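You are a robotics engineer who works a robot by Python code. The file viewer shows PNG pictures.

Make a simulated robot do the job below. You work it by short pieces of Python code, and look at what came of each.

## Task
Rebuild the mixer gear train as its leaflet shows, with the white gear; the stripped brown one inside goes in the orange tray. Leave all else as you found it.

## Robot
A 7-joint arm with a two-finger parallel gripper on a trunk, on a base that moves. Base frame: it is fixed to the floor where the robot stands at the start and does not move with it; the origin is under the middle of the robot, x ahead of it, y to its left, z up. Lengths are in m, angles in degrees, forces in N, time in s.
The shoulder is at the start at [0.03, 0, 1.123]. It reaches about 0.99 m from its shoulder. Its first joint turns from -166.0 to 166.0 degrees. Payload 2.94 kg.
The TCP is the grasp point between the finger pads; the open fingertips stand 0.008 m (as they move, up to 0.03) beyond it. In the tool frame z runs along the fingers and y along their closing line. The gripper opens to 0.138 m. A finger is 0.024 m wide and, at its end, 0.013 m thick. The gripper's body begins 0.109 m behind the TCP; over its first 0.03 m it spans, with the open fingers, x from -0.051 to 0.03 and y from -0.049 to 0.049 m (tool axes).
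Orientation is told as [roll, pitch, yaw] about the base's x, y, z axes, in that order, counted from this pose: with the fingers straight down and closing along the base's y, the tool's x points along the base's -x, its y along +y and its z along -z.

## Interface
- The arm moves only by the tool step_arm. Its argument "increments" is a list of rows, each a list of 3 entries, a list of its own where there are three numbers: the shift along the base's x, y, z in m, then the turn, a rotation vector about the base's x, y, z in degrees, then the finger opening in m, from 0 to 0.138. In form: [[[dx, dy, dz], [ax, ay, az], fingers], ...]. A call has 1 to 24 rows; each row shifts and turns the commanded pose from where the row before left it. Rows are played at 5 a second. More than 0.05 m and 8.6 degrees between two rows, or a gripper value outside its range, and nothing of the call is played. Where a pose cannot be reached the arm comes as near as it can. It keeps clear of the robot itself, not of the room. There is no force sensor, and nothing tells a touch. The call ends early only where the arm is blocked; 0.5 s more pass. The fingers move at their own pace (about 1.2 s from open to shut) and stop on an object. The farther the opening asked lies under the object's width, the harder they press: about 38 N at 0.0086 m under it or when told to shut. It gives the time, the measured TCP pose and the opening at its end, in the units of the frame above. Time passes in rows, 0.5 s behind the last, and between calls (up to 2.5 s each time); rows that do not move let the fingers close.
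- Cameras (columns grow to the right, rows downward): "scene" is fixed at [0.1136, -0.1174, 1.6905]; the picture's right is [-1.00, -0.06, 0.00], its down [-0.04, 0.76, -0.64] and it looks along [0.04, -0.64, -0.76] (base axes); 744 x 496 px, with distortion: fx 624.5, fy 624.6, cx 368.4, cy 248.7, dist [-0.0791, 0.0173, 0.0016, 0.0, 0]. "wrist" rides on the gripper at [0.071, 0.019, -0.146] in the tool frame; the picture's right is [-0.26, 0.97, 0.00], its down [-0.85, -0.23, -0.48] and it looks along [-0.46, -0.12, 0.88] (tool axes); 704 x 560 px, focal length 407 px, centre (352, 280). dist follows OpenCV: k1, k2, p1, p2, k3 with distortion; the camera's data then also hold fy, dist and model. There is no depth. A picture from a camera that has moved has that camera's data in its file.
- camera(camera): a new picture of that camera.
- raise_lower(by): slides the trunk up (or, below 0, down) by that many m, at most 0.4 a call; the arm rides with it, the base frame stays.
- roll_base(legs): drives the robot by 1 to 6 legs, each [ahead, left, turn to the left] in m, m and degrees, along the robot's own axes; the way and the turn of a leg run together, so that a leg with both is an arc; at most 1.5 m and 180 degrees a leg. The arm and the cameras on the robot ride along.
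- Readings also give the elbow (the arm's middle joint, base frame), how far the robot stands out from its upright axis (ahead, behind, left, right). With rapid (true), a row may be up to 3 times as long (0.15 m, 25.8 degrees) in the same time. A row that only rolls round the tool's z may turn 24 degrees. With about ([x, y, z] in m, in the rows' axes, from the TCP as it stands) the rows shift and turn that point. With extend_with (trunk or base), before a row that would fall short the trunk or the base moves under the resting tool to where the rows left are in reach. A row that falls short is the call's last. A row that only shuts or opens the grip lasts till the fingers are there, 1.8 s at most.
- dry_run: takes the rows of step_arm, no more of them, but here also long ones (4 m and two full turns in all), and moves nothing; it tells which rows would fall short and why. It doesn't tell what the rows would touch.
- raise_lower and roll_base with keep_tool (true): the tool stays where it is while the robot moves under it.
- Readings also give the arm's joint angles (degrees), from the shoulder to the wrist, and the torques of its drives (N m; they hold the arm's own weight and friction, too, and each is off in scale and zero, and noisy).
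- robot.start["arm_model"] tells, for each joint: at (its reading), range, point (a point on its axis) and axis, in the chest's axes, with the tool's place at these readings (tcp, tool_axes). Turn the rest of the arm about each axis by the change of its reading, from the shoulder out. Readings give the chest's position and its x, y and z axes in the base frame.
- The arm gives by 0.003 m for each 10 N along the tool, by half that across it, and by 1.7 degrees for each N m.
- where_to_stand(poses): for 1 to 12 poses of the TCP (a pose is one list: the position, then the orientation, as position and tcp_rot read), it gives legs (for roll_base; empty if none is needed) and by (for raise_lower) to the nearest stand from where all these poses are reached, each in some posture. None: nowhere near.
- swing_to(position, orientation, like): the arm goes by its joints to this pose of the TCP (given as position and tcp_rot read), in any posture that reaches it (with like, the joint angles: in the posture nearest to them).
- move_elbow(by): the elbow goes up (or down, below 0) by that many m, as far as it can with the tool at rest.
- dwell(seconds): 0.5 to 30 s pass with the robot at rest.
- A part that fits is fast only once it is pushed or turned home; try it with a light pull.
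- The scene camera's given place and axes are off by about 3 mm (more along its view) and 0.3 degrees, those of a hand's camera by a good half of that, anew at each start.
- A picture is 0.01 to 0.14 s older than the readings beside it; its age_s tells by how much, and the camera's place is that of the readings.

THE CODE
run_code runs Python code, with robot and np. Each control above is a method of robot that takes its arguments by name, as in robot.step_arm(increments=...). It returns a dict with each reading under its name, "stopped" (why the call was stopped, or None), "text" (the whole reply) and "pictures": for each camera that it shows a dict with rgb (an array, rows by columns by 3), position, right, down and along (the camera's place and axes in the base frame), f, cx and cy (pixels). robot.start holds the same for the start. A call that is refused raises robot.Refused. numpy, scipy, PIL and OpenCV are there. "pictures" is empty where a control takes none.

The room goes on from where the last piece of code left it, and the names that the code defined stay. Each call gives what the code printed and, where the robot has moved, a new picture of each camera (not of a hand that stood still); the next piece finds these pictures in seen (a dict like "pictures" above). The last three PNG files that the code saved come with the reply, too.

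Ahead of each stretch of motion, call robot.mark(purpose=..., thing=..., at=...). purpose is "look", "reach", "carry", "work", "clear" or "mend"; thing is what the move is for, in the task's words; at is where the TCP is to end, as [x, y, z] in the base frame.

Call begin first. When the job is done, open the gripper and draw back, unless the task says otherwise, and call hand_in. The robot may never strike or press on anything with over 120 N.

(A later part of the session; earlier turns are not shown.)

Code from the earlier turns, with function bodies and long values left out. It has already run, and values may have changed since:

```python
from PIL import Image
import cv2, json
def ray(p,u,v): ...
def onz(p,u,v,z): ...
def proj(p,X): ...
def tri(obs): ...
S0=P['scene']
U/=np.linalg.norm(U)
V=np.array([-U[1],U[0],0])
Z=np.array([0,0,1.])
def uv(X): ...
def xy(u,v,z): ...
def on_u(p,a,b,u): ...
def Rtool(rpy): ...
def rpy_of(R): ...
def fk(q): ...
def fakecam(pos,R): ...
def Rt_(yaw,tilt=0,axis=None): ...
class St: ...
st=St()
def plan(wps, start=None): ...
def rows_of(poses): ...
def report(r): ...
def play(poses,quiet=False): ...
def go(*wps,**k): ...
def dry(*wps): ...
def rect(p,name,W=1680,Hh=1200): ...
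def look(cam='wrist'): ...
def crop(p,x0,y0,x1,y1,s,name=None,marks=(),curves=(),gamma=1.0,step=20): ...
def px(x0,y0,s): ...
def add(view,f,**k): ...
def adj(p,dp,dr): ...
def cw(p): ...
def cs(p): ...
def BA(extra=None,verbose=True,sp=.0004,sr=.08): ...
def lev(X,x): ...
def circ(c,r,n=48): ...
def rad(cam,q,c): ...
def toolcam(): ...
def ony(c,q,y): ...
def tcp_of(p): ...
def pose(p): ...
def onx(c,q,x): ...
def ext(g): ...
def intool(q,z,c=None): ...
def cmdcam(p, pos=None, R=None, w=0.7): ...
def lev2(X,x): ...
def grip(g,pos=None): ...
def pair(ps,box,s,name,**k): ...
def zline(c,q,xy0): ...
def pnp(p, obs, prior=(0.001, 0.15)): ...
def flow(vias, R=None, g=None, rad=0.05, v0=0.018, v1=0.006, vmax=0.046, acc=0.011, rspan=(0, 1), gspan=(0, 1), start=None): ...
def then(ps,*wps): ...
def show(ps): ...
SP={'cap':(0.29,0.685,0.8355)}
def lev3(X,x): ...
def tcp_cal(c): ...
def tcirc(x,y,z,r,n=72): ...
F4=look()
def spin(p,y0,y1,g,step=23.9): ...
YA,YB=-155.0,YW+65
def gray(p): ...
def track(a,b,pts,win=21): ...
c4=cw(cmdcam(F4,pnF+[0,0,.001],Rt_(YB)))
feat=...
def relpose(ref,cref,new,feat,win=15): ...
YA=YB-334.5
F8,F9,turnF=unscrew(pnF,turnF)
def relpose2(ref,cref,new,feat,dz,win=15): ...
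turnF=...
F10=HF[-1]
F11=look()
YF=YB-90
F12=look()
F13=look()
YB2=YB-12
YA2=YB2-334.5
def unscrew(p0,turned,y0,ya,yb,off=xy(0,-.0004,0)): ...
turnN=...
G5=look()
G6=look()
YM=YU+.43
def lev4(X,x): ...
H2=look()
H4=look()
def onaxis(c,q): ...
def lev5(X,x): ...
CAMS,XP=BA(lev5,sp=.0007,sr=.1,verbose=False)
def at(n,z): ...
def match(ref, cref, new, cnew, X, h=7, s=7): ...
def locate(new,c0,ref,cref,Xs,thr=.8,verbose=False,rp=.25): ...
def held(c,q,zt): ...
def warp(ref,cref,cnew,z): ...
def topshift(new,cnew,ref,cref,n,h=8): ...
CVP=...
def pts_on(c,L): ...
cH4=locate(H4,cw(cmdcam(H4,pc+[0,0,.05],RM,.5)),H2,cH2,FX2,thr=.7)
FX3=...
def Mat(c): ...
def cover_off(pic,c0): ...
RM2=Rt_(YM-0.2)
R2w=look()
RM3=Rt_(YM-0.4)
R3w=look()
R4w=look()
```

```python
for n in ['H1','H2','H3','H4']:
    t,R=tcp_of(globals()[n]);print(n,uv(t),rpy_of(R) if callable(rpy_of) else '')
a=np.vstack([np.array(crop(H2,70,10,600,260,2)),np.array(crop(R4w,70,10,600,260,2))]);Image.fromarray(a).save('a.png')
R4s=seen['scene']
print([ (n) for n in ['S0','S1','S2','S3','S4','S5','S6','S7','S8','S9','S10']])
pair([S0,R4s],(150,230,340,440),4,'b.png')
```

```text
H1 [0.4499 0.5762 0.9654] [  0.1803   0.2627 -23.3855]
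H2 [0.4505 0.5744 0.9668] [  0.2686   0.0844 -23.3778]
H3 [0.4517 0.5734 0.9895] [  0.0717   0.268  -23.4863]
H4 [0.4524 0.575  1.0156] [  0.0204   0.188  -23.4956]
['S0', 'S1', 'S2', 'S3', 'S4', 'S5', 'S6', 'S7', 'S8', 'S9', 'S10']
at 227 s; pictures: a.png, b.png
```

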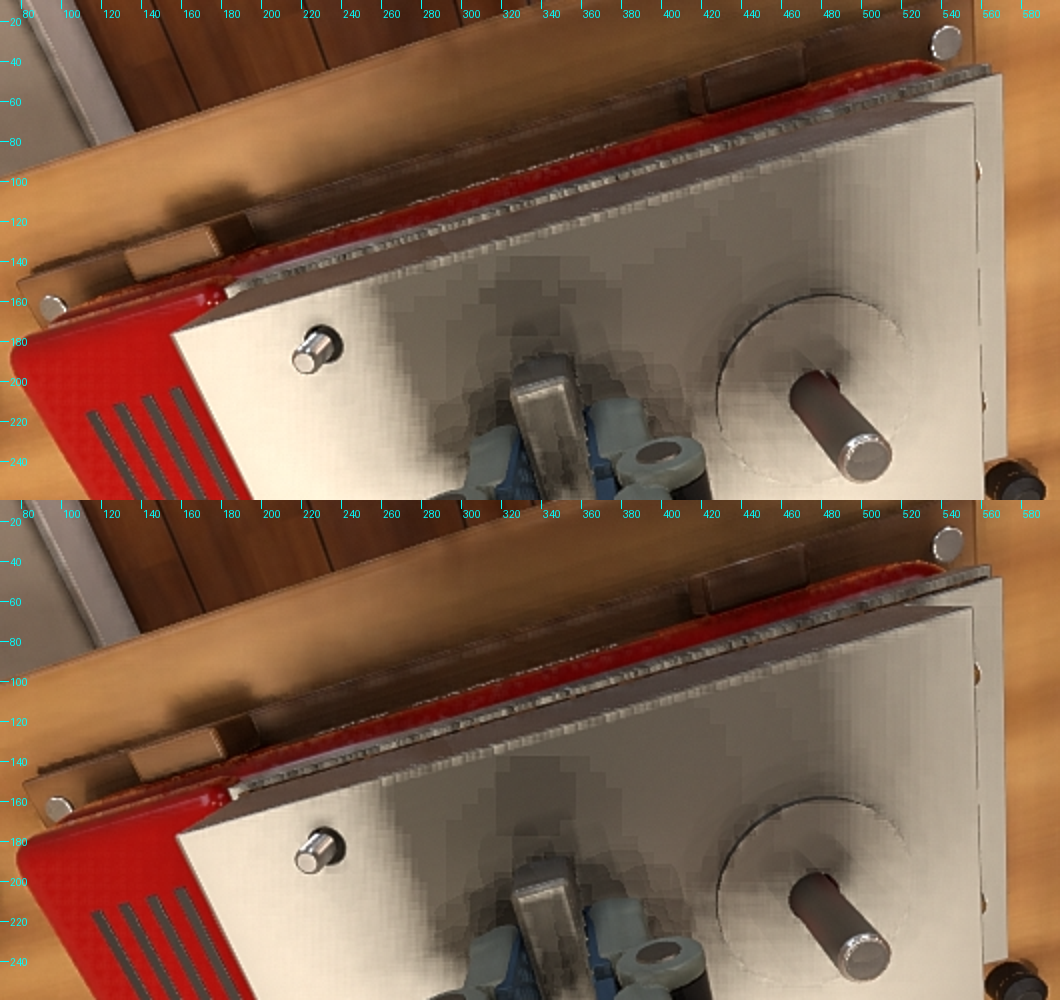

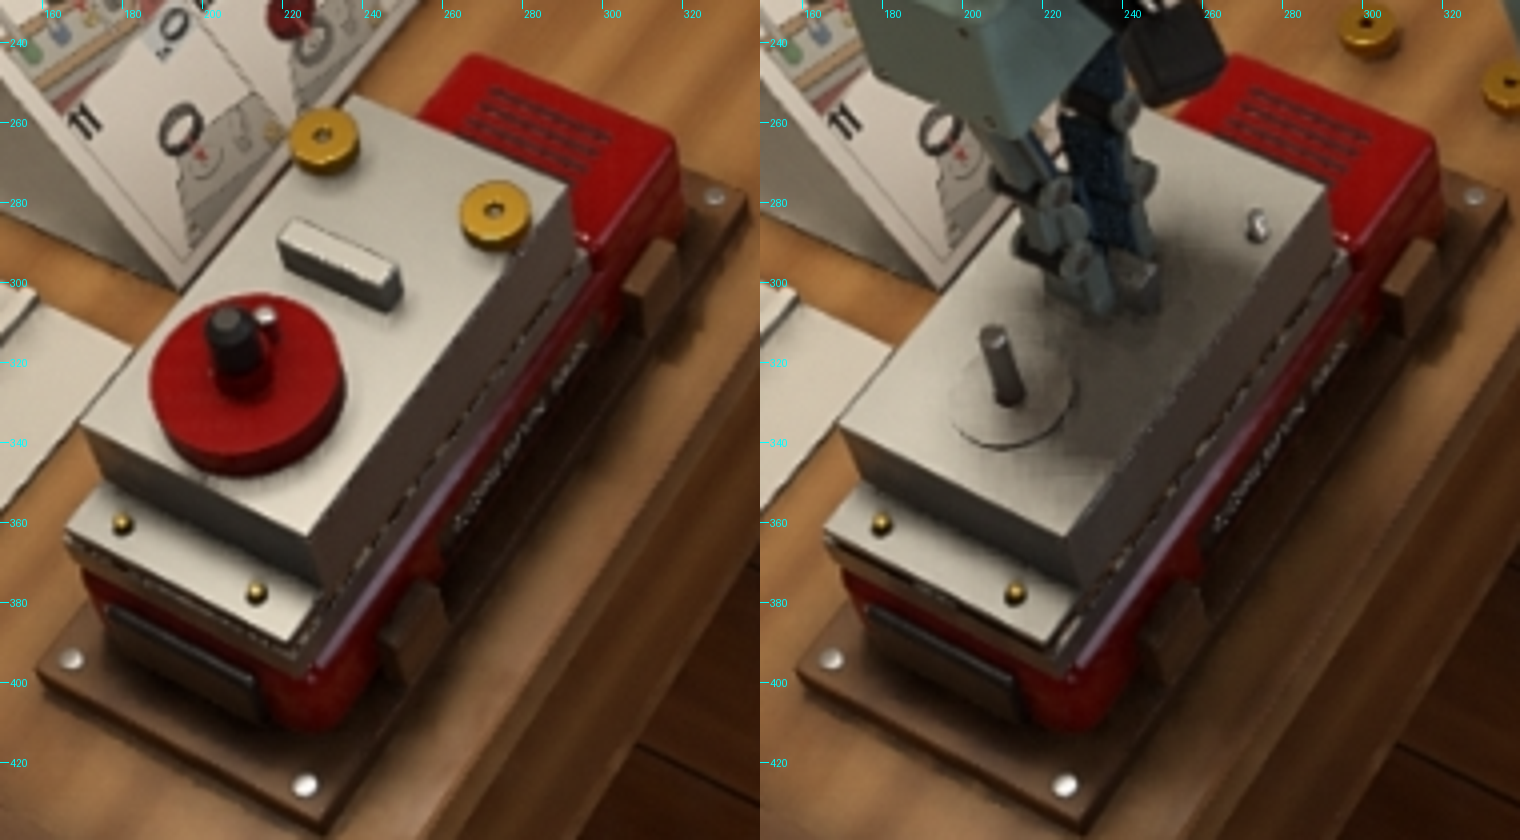

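```python
go((xy(.4517,.5726,.9600),RM3,0.0,.0015))
R5w=look();cover_off(R5w,cw(cmdcam(R5w,w=.0)))
a=np.vstack([np.array(crop(p,330,20,600,150,4)) for p in (H2,R4w,R5w)]);Image.fromarray(a).save('a.png')
```

```text
t 227.4 uvz [0.4509 0.5719 0.9671] err mm [-0.8 -0.7  7.1] rot err [-0.2  -0.    0.09] gap 0.0131 stopped None
   q [42.4, 15.2, -0.9, 119.6, 0.3, 45.5, -19.8] tau [1.04, -9.95, -1.21, -4.21, -0.17, -0.19, 0.08]
located on 15 of 21 median px 0.16 max 2.89
located on 10 of 12 median px 0.15 max 0.53
{'shaft': array([-0.39,  0.35,  0.3 ]), 'studN': array([-0.41,  0.29,  0.61]), 'studF': array([-0.37,  0.29,  0.71]), 'dN': array([-0.26,  0.44,  0.08]), 'dF': array([-0.22,  0.44,  0.16])} rot [ 0.08 -0.2  -0.04] tcp [0.4509 0.5726 0.9673]
at 227 s; pictures: scene, wrist, a.png
```

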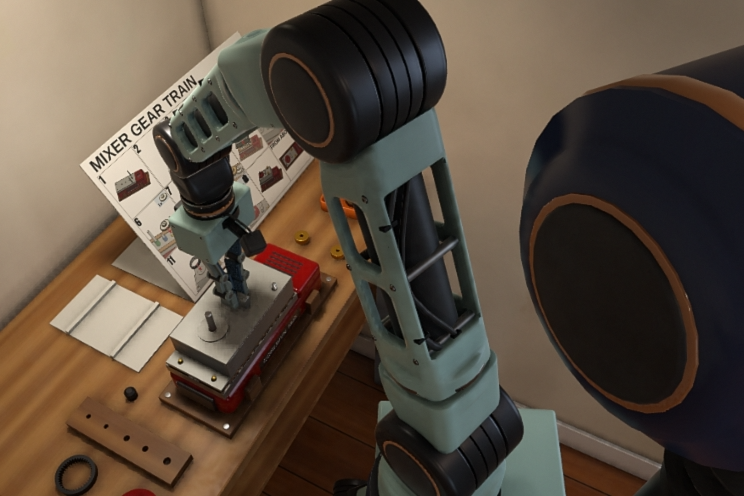

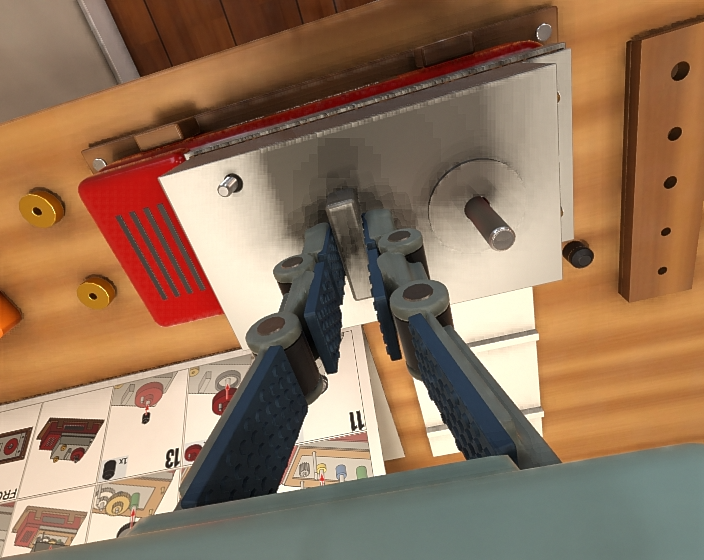

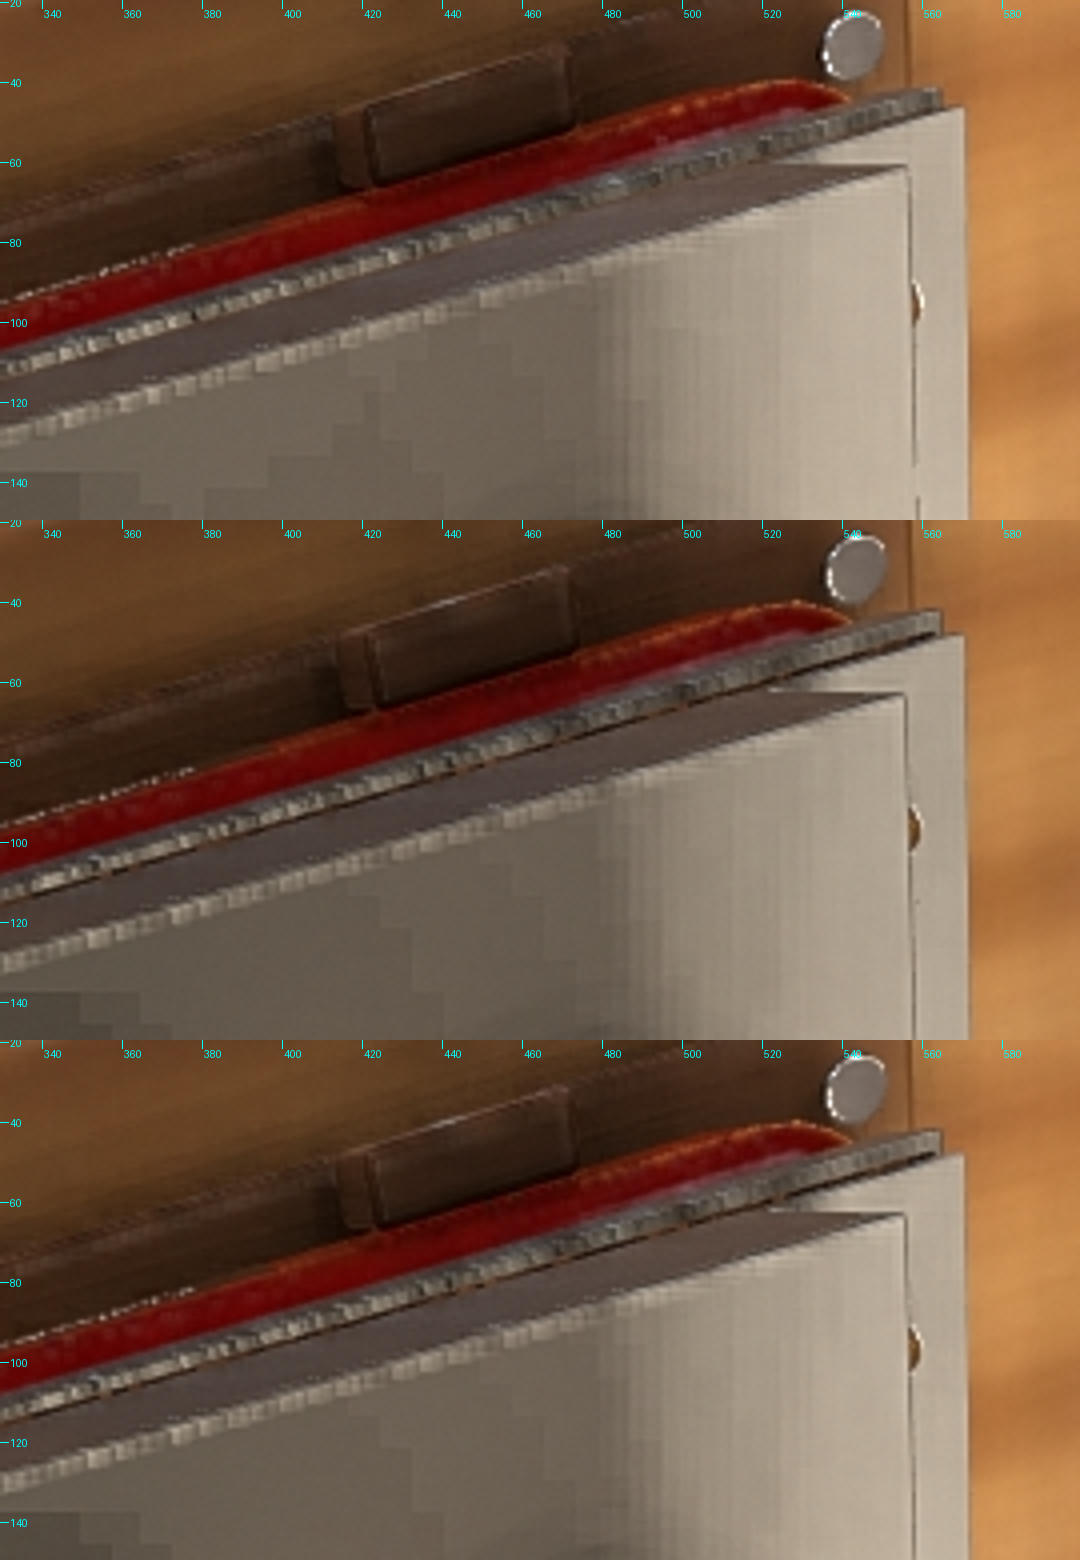

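```python
def avgpic(cam,n=6):
    ps=[look(cam) for i in range(n)];q=dict(ps[0]);q['rgb']=np.mean([p['rgb'].astype(float) for p in ps],0).round().astype(np.uint8);return q
R5s=avgpic('scene')
def ecc(a,b,q,h=6):
    x,y=int(round(q[0])),int(round(q[1]));A=gray(a).astype(np.float32);B=gray(b).astype(np.float32)
    T=A[y-h:y+h+1,x-h:x+h+1];W=np.float32([[1,0,x-h],[0,1,y-h]])
    try:
        cc,W=cv2.findTransformECC(T,B,W,cv2.MOTION_TRANSLATION,(3,100,1e-6),None,1)
    except Exception as e: return None
    return np.round([W[0,2]-(x-h),W[1,2]-(y-h)],2),round(cc,3)
c=cs(S0)
print(list(XP))
for n in ['cFp','cFm','cNp','cNm']:
    q=proj(c,XP[n])[0];print(n,uv(XP[n]),q.round(1),ecc(S0,R5s,q,4),'per mm u,v,z',[np.round(proj(c,XP[n]+d*.001)[0]-q,2) for d in (U,V,Z)])
for n,q in dict(scr1=(167,394),scr2=(226,426),scr3=(328,278),dow1=(180,360),dow2=(213,378),vent=(287,262),flangeN=(222,390),flangeF=(166,361)).items(): print(n,ecc(S0,R5s,q,4))
print([ (n,uv(tcp_of(globals()[n])[0]) if 'dist' not in globals()[n] else 'scene') for n in ['S1','S2','S3','S4','S5','S6','S7','S8','S9','S10']])
print([np.round(uv(X),4).tolist() for X in CVP])
```

```text
['nutF', 'hFp', 'hNp', 'hNm', 'hFm', 'pin', 'cap', 'cFm', 'fFm', 'mNp', 'nutN', 'cFp', 'cNm', 'fNm', 'sNm', 'mNm', 'rk5', 'rk4', 'mFm', 'cNp', 'sNp', 'mFp', 'rk3', 'rk2', 'rk1', 'wg', 'sFm', 'rkT', 'rkB', 'rib', 'shaft', 'studN', 'studF', 's2', 's3', 's4', 'gFp', 'gNm', 'gFm', 'dF', 'dN', 'gNp', 'grN', 'grF']
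cFp [0.5281 0.6235 0.9326] [238.  253.2] (array([-4.85, 10.74], dtype=float32), 0.371) per mm u,v,z [array([ 0.36, -0.43]), array([-0.52, -0.23]), array([-0.1, -0.4])]
cFm [0.3559 0.6224 0.9326] [169.5 335.2] (array([-0.26,  0.23], dtype=float32), 0.984) per mm u,v,z [array([ 0.44, -0.52]), array([-0.55, -0.28]), array([-0.17, -0.38])]
cNp [0.5287 0.5242 0.9326] [291.4 276. ] (array([-0.39,  0.22], dtype=float32), 0.996) per mm u,v,z [array([ 0.35, -0.46]), array([-0.55, -0.24]), array([-0.06, -0.4 ])]
cNm [0.3567 0.5231 0.9326] [226.2 363.5] (array([-0.54,  0.3 ], dtype=float32), 0.993) per mm u,v,z [array([ 0.42, -0.56]), array([-0.59, -0.3 ]), array([-0.12, -0.36])]
scr1 (array([0.02, 0.01], dtype=float32), 1.0)
scr2 (array([0.02, 0.01], dtype=float32), 0.998)
scr3 (array([-0.1 , -0.11], dtype=float32), 0.986)
dow1 (array([-0.33,  0.11], dtype=float32), 0.983)
dow2 (array([-0.32,  0.24], dtype=float32), 0.97)
vent (array([0.08, 0.02], dtype=float32), 0.975)
flangeN (array([-0.58,  0.28], dtype=float32), 0.974)
flangeF (array([-0.49,  0.19], dtype=float32), 0.983)
[('S1', 'scene'), ('S2', 'scene'), ('S3', 'scene'), ('S4', 'scene'), ('S5', 'scene'), ('S6', 'scene'), ('S7', 'scene'), ('S8', 'scene'), ('S9', 'scene'), ('S10', 'scene')]
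[[0.5287, 0.5242, 0.9326], [0.3567, 0.5231, 0.9326], [0.3559, 0.6224, 0.9326], [0.3334, 0.523, 0.8942], [0.3325, 0.6224, 0.8941], [0.4569, 0.5504, 0.9524], [0.4457, 0.5503, 0.9523], [0.497, 0.5346, 0.9326], [0.3936, 0.5732, 0.9346], [0.4141, 0.5668, 0.9346], [0.4086, 0.5578, 0.9346], [0.3973, 0.552, 0.9346]]
at 227 s; pictures: none, as the robot has not moved
```

```python
cR5=locate(R5w,cw(cmdcam(R5w,w=0.)),H4,cH4,FX3,thr=.7)
cv=[]
for n in ('nutF','nutN'):
    P_=SP[n];print(n,P_)
    X=xy(P_[0],P_[1],.8169) if abs(P_[0]-.69)<1e-3 else np.array([P_[0],P_[1],.8169])
    cv+= [proj(cR5,circ(X,.013)),proj(cR5,circ(X,.003,16))]
crop(R5w,0,170,140,330,6,'a.png',curves=cv)
for n in ['F12','F13','G5','G6','F2','F4','G2','G3','F9','F10','F11']:
    t,R=tcp_of(globals()[n]);print(n,uv(t),rpy_of(R))
Image.fromarray(np.vstack([np.hstack([F12['rgb'],F13['rgb']]),np.hstack([G5['rgb'],G6['rgb']])])).save('b.png')
print(YF,YB,YA,YB2,YA2,turnF,turnN)
```

```text
located on 15 of 21 median px 0.16 max 2.89
nutF (0.69, 0.615, 0.836)
nutN (0.69, 0.537, 0.836)
F12 [0.69   0.6166 0.837 ] [ 0.1372  0.2445 41.1791]
F13 [0.69   0.6165 0.837 ] [ 0.1199  0.2559 41.1871]
G5 [0.6905 0.5372 0.8375] [ 0.017   0.0037 41.4469]
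G6 [0.6906 0.5371 0.8376] [ 0.0022  0.0019 41.4485]
F2 [0.4966 0.6121 0.9677] [-0.3459  0.1989 66.6453]
F4 [0.497  0.6121 0.9679] [  0.0593   0.1309 131.1399]
G2 [0.4973 0.5351 0.9675] [ -0.0328  -0.0627 -93.5212]
G3 [0.498  0.5334 0.9685] [  0.1255  -0.0654 131.511 ]
F9 [0.4972 0.6129 0.9703] [  0.1105  -0.0737 131.384 ]
F10 [0.4978 0.6125 0.9766] [  0.0514   0.0822 131.2609]
F11 [0.4982 0.6132 0.9932] [  0.0297   0.2228 131.2315]
41.177100507470584 131.17710050747058 -203.32289949252942 119.17710050747058 -215.32289949252942 1689.2 1563.0
at 227 s; pictures: a.png, b.png
```

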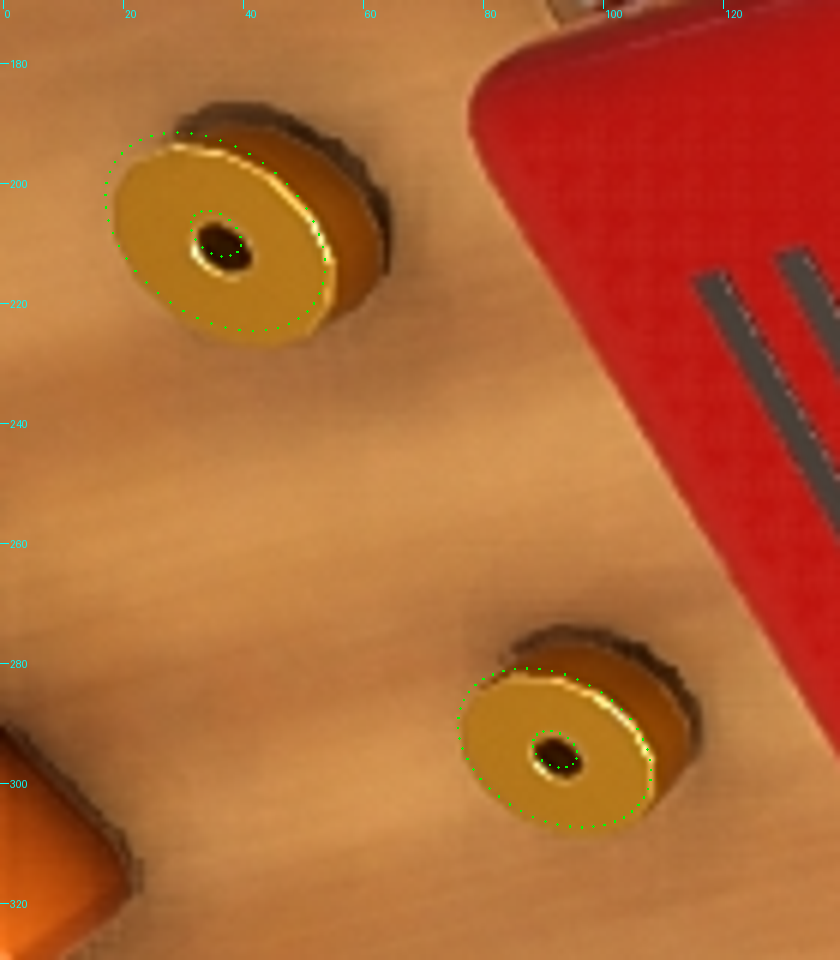

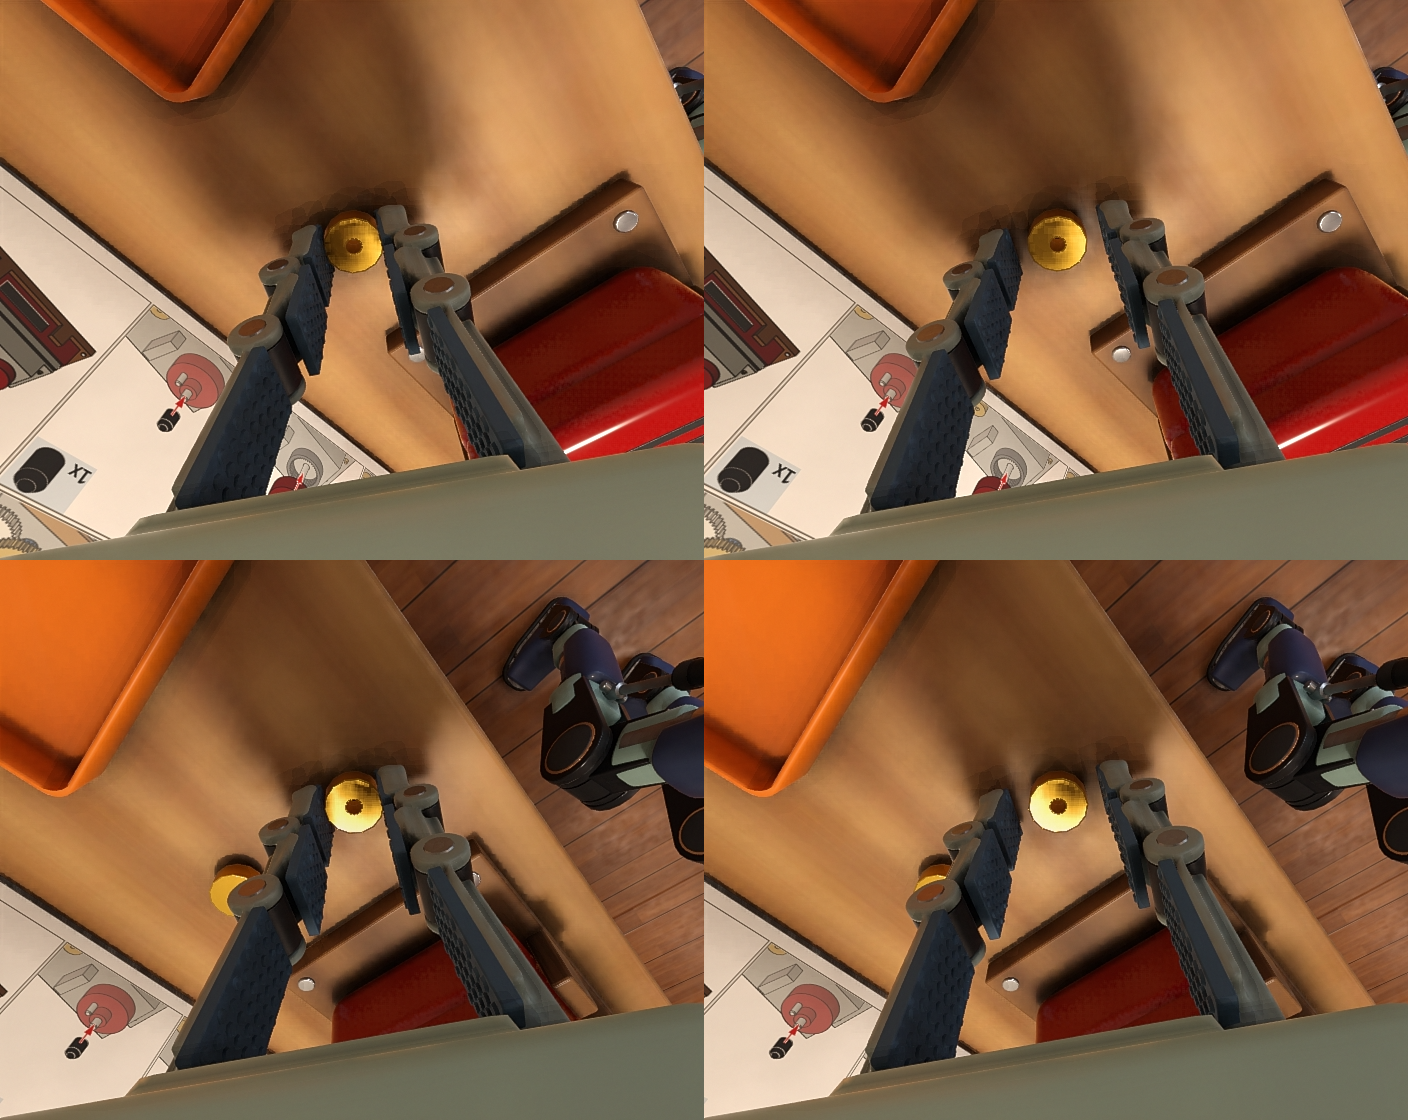

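```python
robot.mark(purpose='clear',thing='cover',at=xy(.4518,.5723,.99).tolist())
p_=xy(.4519,.5722,.9668)
play(plan([(p_,RM3,0.0,.004)])+[(p_,RM3,.028)],quiet=True)
R6w=look()
robot.mark(purpose='reach',thing='far thumb nut',at=xy(*SP['nutF']).tolist())
ps=flow([(.4519,.5722,1.012),(.69,.615,1.0),(.69,.615,.8362)],R=Rt_(YF),g=.04,rad=[.025,.07],rspan=(.1,.75),gspan=(.1,.5),v0=.008)
print(len(ps));play(ps)
R7w=look();pair([F13,R7w],(290,180,430,300),5,'a.png')
R7s=avgpic('scene')
for n in ['cFm','cNp','cNm','cFp']: print(n,ecc(S0,R7s,proj(cs(S0),XP[n])[0],4))
for n,q in dict(scr1=(167,394),flangeN=(222,390),flangeF=(166,361)).items(): print(n,ecc(S0,R7s,q,4))
```

```text
15
t 231.7 uvz [0.6894 0.6138 0.8383] err mm [-0.6 -1.2  2.1] rot err [-0.04 -0.09 -0.38] gap 0.0396 stopped None
   q [69.2, 48.2, 5.5, 88.0, -6.0, 44.0, -102.1] tau [0.17, -23.14, 0.05, -6.14, 0.06, -0.21, 0.12]
cFm (array([ 0.11, -0.01], dtype=float32), 0.997)
cNp (array([0.31, 0.16], dtype=float32), 0.996)
cNm (array([0.14, 0.23], dtype=float32), 0.998)
cFp (array([0.1 , 0.01], dtype=float32), 0.99)
scr1 (array([0.02, 0.01], dtype=float32), 1.0)
flangeN (array([0.16, 0.19], dtype=float32), 0.984)
flangeF (array([0.26, 0.04], dtype=float32), 0.992)
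at 232 s; pictures: scene, wrist, a.png
```

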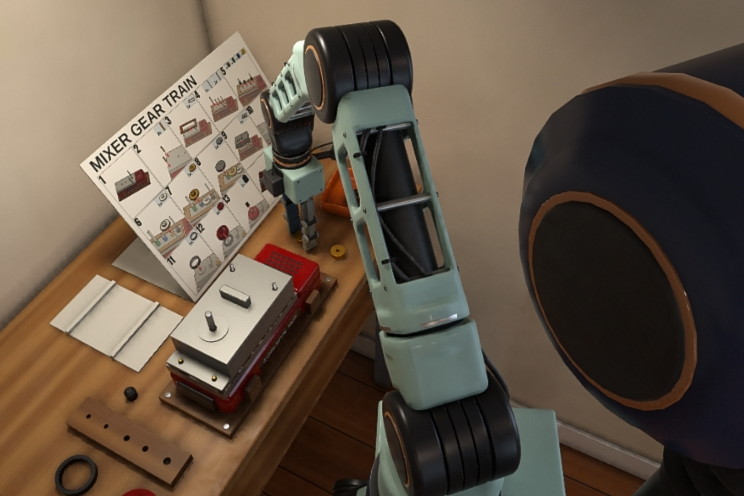

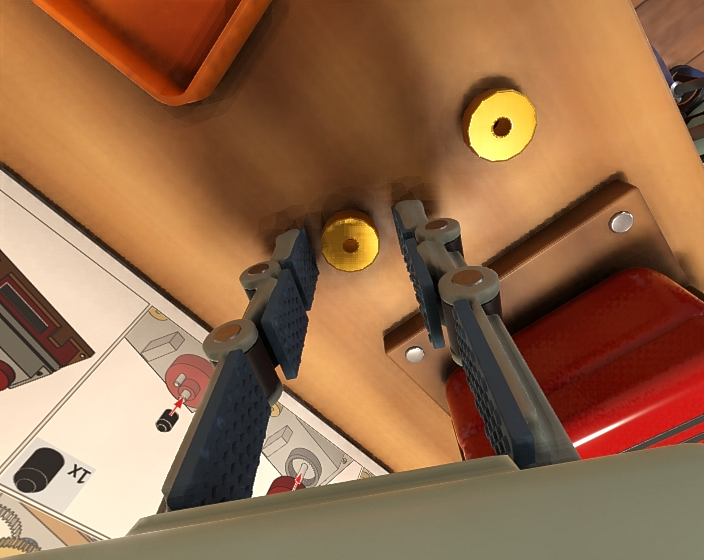

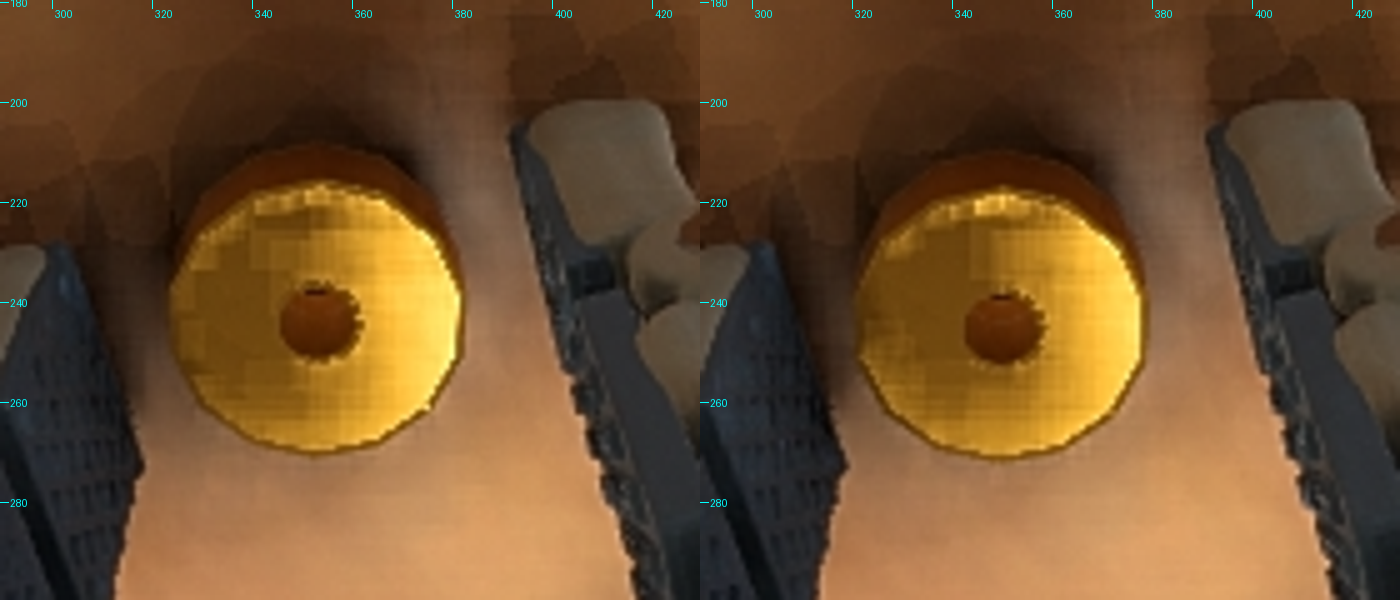

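```python
d=intool((350,245.3),.0208)-intool((353.1,245.4),.020);dw=st.R@d;print(d,uv(dw))
p_=st.p+dw
play([(p_,st.R,.04),(p_,st.R,.015)])
R8w=look();pair([F12,R8w],(290,180,430,300),5,'a.png')
```

```text
[ 0.0001 -0.0014  0.0008] [ 0.0007  0.0012 -0.0008]
t 232.6 uvz [0.6909 0.6153 0.8381] err mm [ 0.3 -0.9  2.7] rot err [ 0.05 -0.13 -0.38] gap 0.0249 stopped None
   q [69.2, 48.4, 5.5, 87.8, -6.0, 44.0, -102.1] tau [0.54, -23.1, 0.15, -6.19, 0.11, -0.19, 0.07]
at 233 s; pictures: scene, wrist, a.png
```

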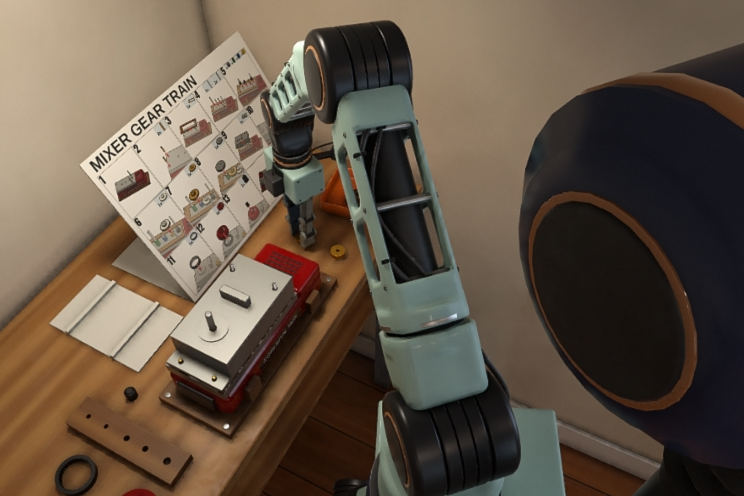

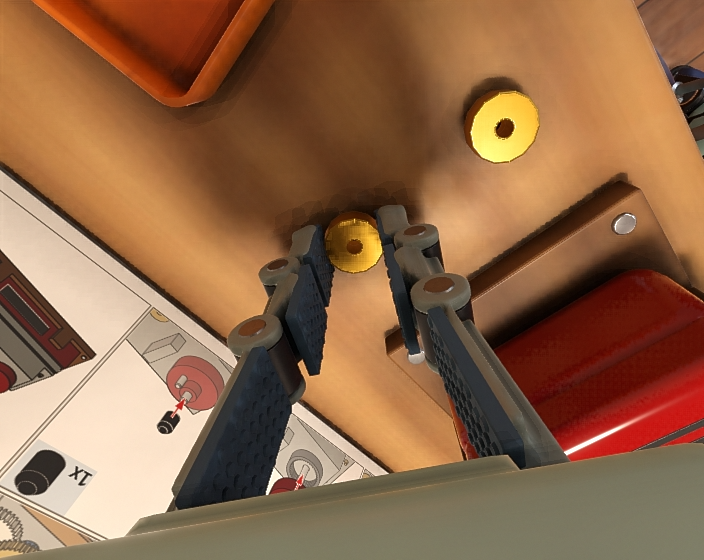

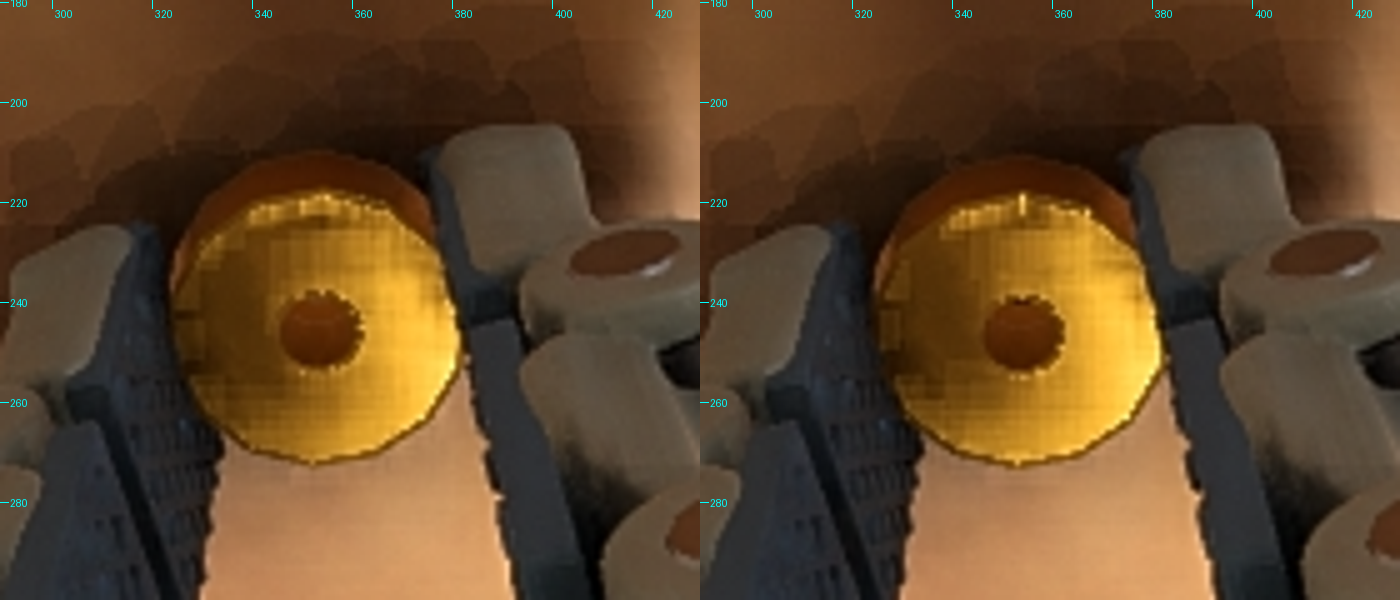

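```python
robot.mark(purpose='carry',thing='far thumb nut',at=xy(.4965,.6125,.9855).tolist())
ps=flow([(.69,.615,1.012),(.4965,.6125,1.012),(.4965,.6125,.9850)],R=Rt_(YB),rad=[.07,.025],rspan=(.08,.92),v0=.012,v1=.004)
print(len(ps));play(ps)
R9w=look();pair([F10,F11,R9w],(310,200,400,290),6,'a.png')
print(relpose2(F4,c4,R9w,feat,.017)[:2],uv(tcp_cal(c4)[0]))
```

```text
16
t 236.2 uvz [0.495  0.6117 0.9853] err mm [-1.5 -0.8  0.3] rot err [ 0.04  0.31 -0.08] gap 0.0249 stopped None
   q [72.5, 22.9, 30.9, 108.3, -14.2, 52.7, -166.0] tau [0.74, -16.21, 1.18, -6.65, 0.18, -0.21, 0.0]
(array([-0.5087,  1.1247, 16.8247]), np.float64(0.22005156553442026)) [0.4966 0.6119 0.9684]
at 236 s; pictures: scene, wrist, a.png
```

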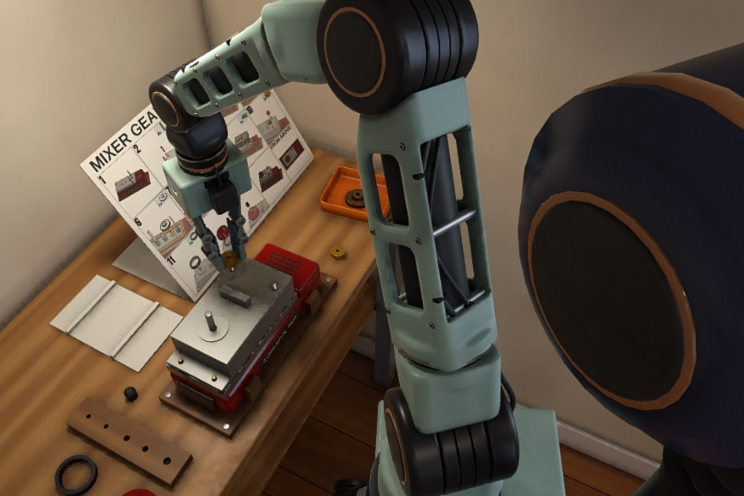

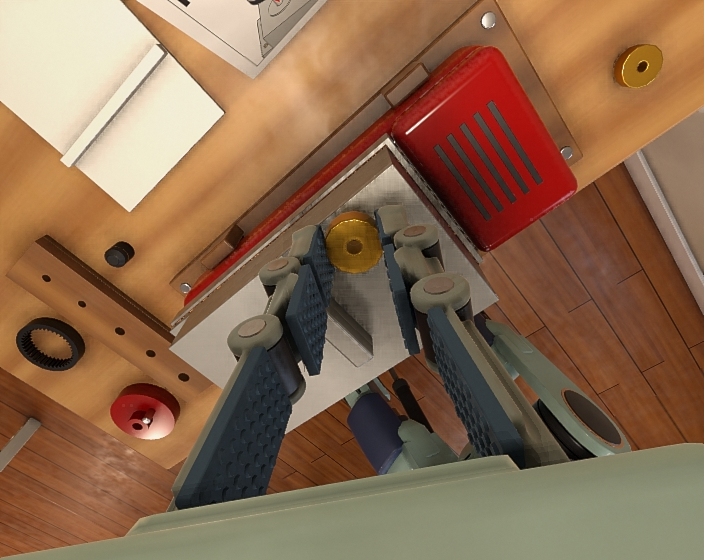

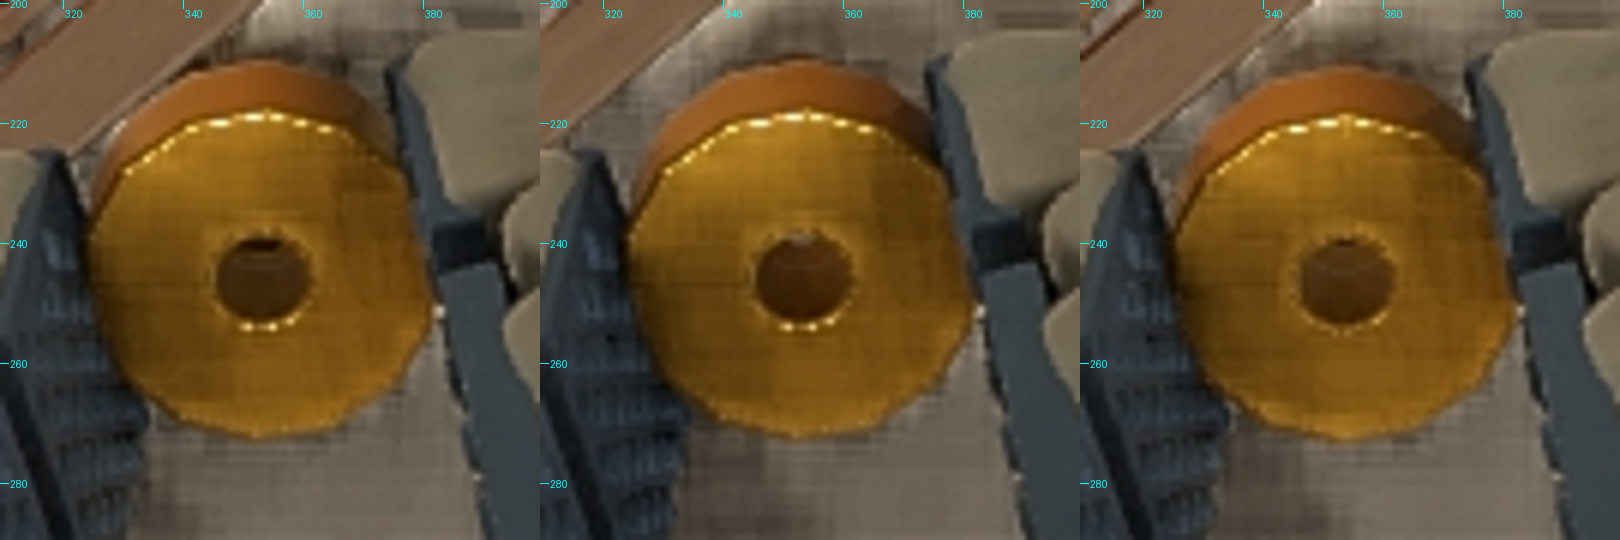

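```python
print(feat)
fixF=[(q,z) for q,z in feat if z<.92]
for n,dz in (('F9',.002),('F10',.008),('F11',.025),('R9w',.017)):
    p=globals()[n];print(n,relpose2(F4,c4,p,feat,dz)[:2],relpose2(F4,c4,p,fixF,dz)[:2])
def nutfit(p,c=None,q0=(353.3,245.5),r=.0127,zt=.020):
    # fit the nut's top rim in the tool frame from edge points (top and bottom arcs) and the hole
    G=cv2.GaussianBlur(p['rgb'].astype(np.float32),(0,0),.6)
    Y=G[...,0]+G[...,1]-2*G[...,2]
    return Y
pair([F4,R9w],(310,200,400,290),8,'a.png',curves=[tcirc(*intool((353.1,245.4),.020)[:2],.020,.013),tcirc(*intool((353.1,245.4),.020)[:2],.020,.0034,24)])
print(intool((353.1,245.4),.020),intool((354,246.3),.020))
```

```text
[((392, 173), 0.9328), ((158, 369), 0.9328), ((507, 316), 0.9328), ((493, 19), 0.8187), ((575, 157), 0.8187), ((177, 299), 0.8187), ((215, 117), 0.8064), ((120, 219), 0.8064), ((33, 290), 0.8182), ((108, 344), 0.8182), ((176, 391), 0.8182), ((373, 377), 0.9523)]
F9 (array([0.4581, 1.0891, 1.7496]), np.float64(0.06959772106440927)) (array([0.3654, 1.3198, 1.8265]), np.float64(0.06443822795135112))
F10 (array([0.3053, 0.6421, 8.3368]), np.float64(0.18150342185766632)) (array([0.2523, 0.8467, 8.3562]), np.float64(0.13759722473438885))
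F11 (array([ 0.9538,  0.3578, 25.6367]), np.float64(0.884102596359412)) (array([ 1.5227,  3.7167, 25.9916]), np.float64(1.085308600095324))
R9w (array([-0.5087,  1.1247, 16.8247]), np.float64(0.22005156553442026)) (array([-0.4333,  0.6101, 16.7233]), np.float64(0.1879720666709641))
[0.0004 0.0001 0.02  ] [-0.0001  0.0004  0.02  ]
at 236 s; pictures: a.png
```

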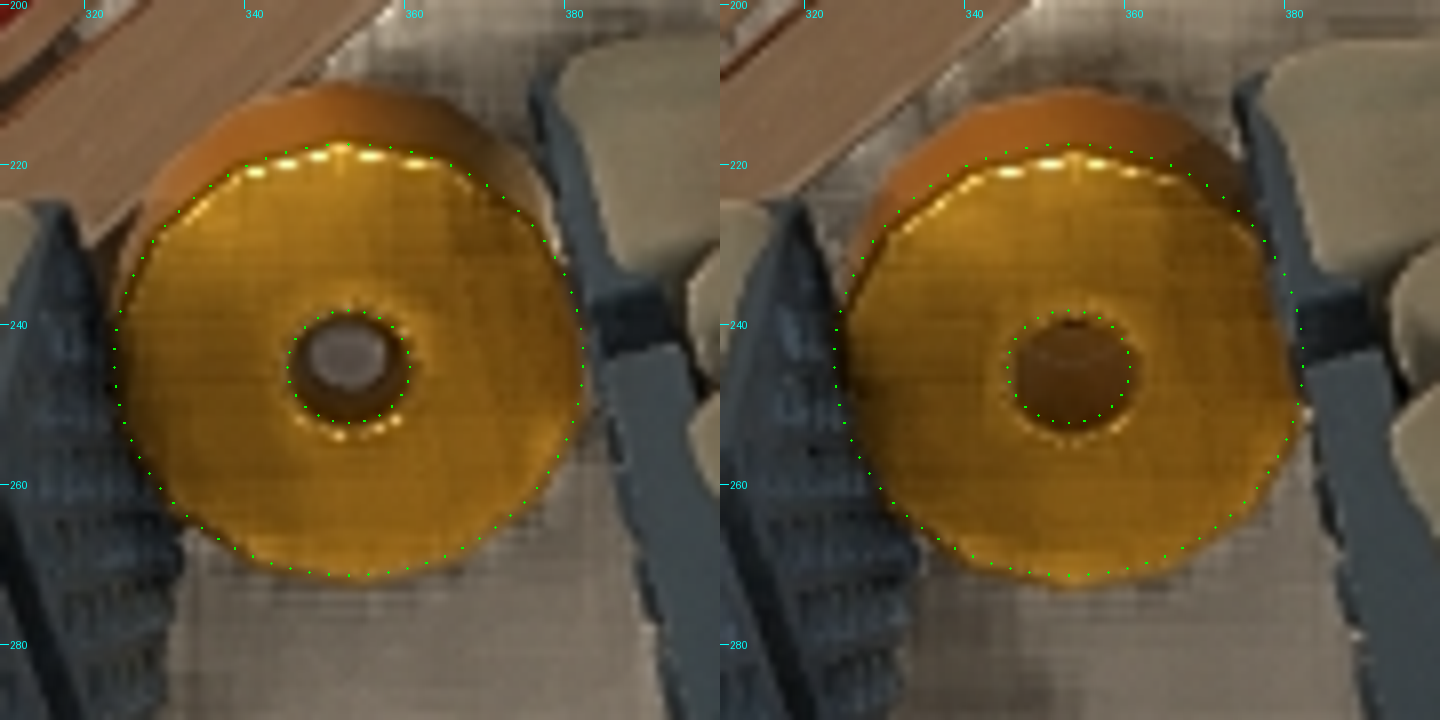

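```python
go((xy(.4972,.6126,.9835),st.R,.015,.002),(xy(.4972,.6126,.9705),st.R,.015,.003))
R10w=look();pair([F4,F9,R10w],(310,200,400,290),6,'a.png')
print(relpose2(F4,c4,R10w,feat,.004)[:2],relpose2(F4,c4,R10w,fixF,.004)[:2])
```

```text
t 237.5 uvz [0.4963 0.6124 0.9728] err mm [-0.9 -0.2  2.3] rot err [ 0.08  0.18 -0.18] gap 0.0249 stopped None
   q [72.0, 24.1, 30.4, 109.0, -15.2, 50.9, -165.3] tau [-0.38, -13.99, 1.56, -4.39, 0.64, 0.26, 0.1]
(array([0.3684, 1.0851, 4.4085]), np.float64(0.16312707340702914)) (array([0.4172, 1.1204, 4.6848]), np.float64(0.1380795760705933))
at 238 s; pictures: scene, wrist, a.png
```

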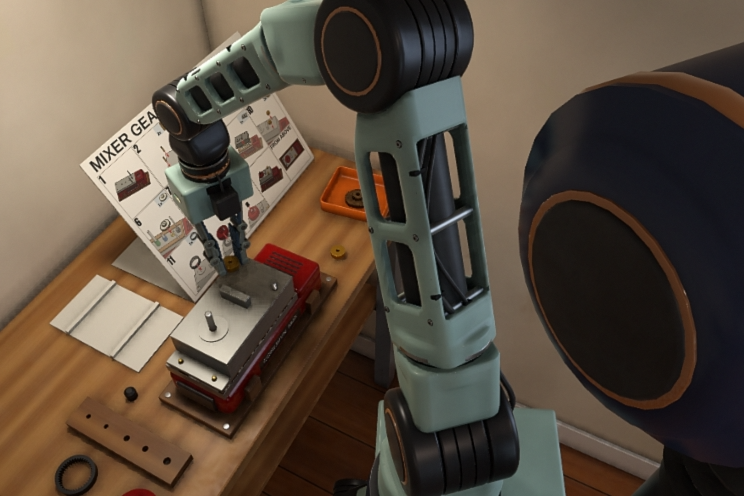

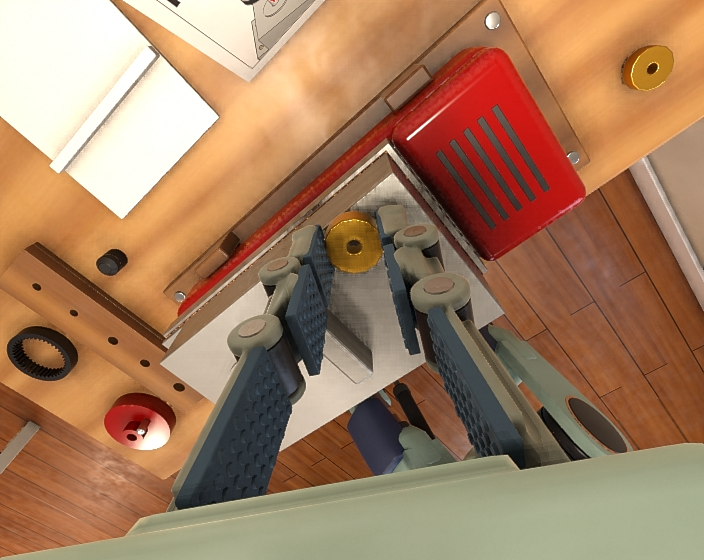

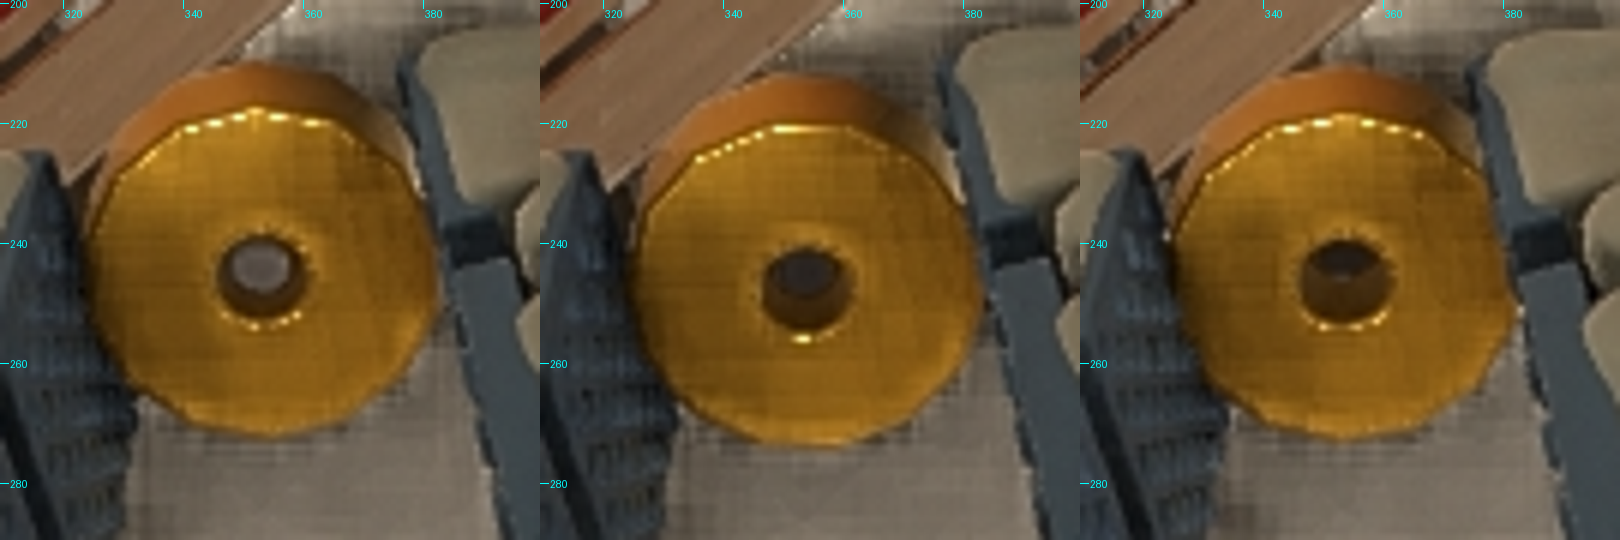

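```python
robot.mark(purpose='work',thing='far thumb nut',at=xy(.4968,.6123,.968).tolist())
p_=xy(.4970,.6124,.9700)
play([(p_,st.R,.015)]+spin(p_,YB,YA,.015))
R11w=look();pair([R10w,R11w],(310,200,400,290),7,'a.png')
```

```text
t 241.0 uvz [0.497  0.6132 0.973 ] err mm [-0.   0.8  3. ] rot err [ 0.5  -0.2  -0.38] gap 0.0249 stopped None
   q [15.5, 25.7, -38.7, 109.4, 20.4, 51.4, 139.3] tau [0.66, -14.14, -2.92, -4.91, -0.07, 1.36, 0.11]
at 241 s; pictures: scene, wrist, a.png
```

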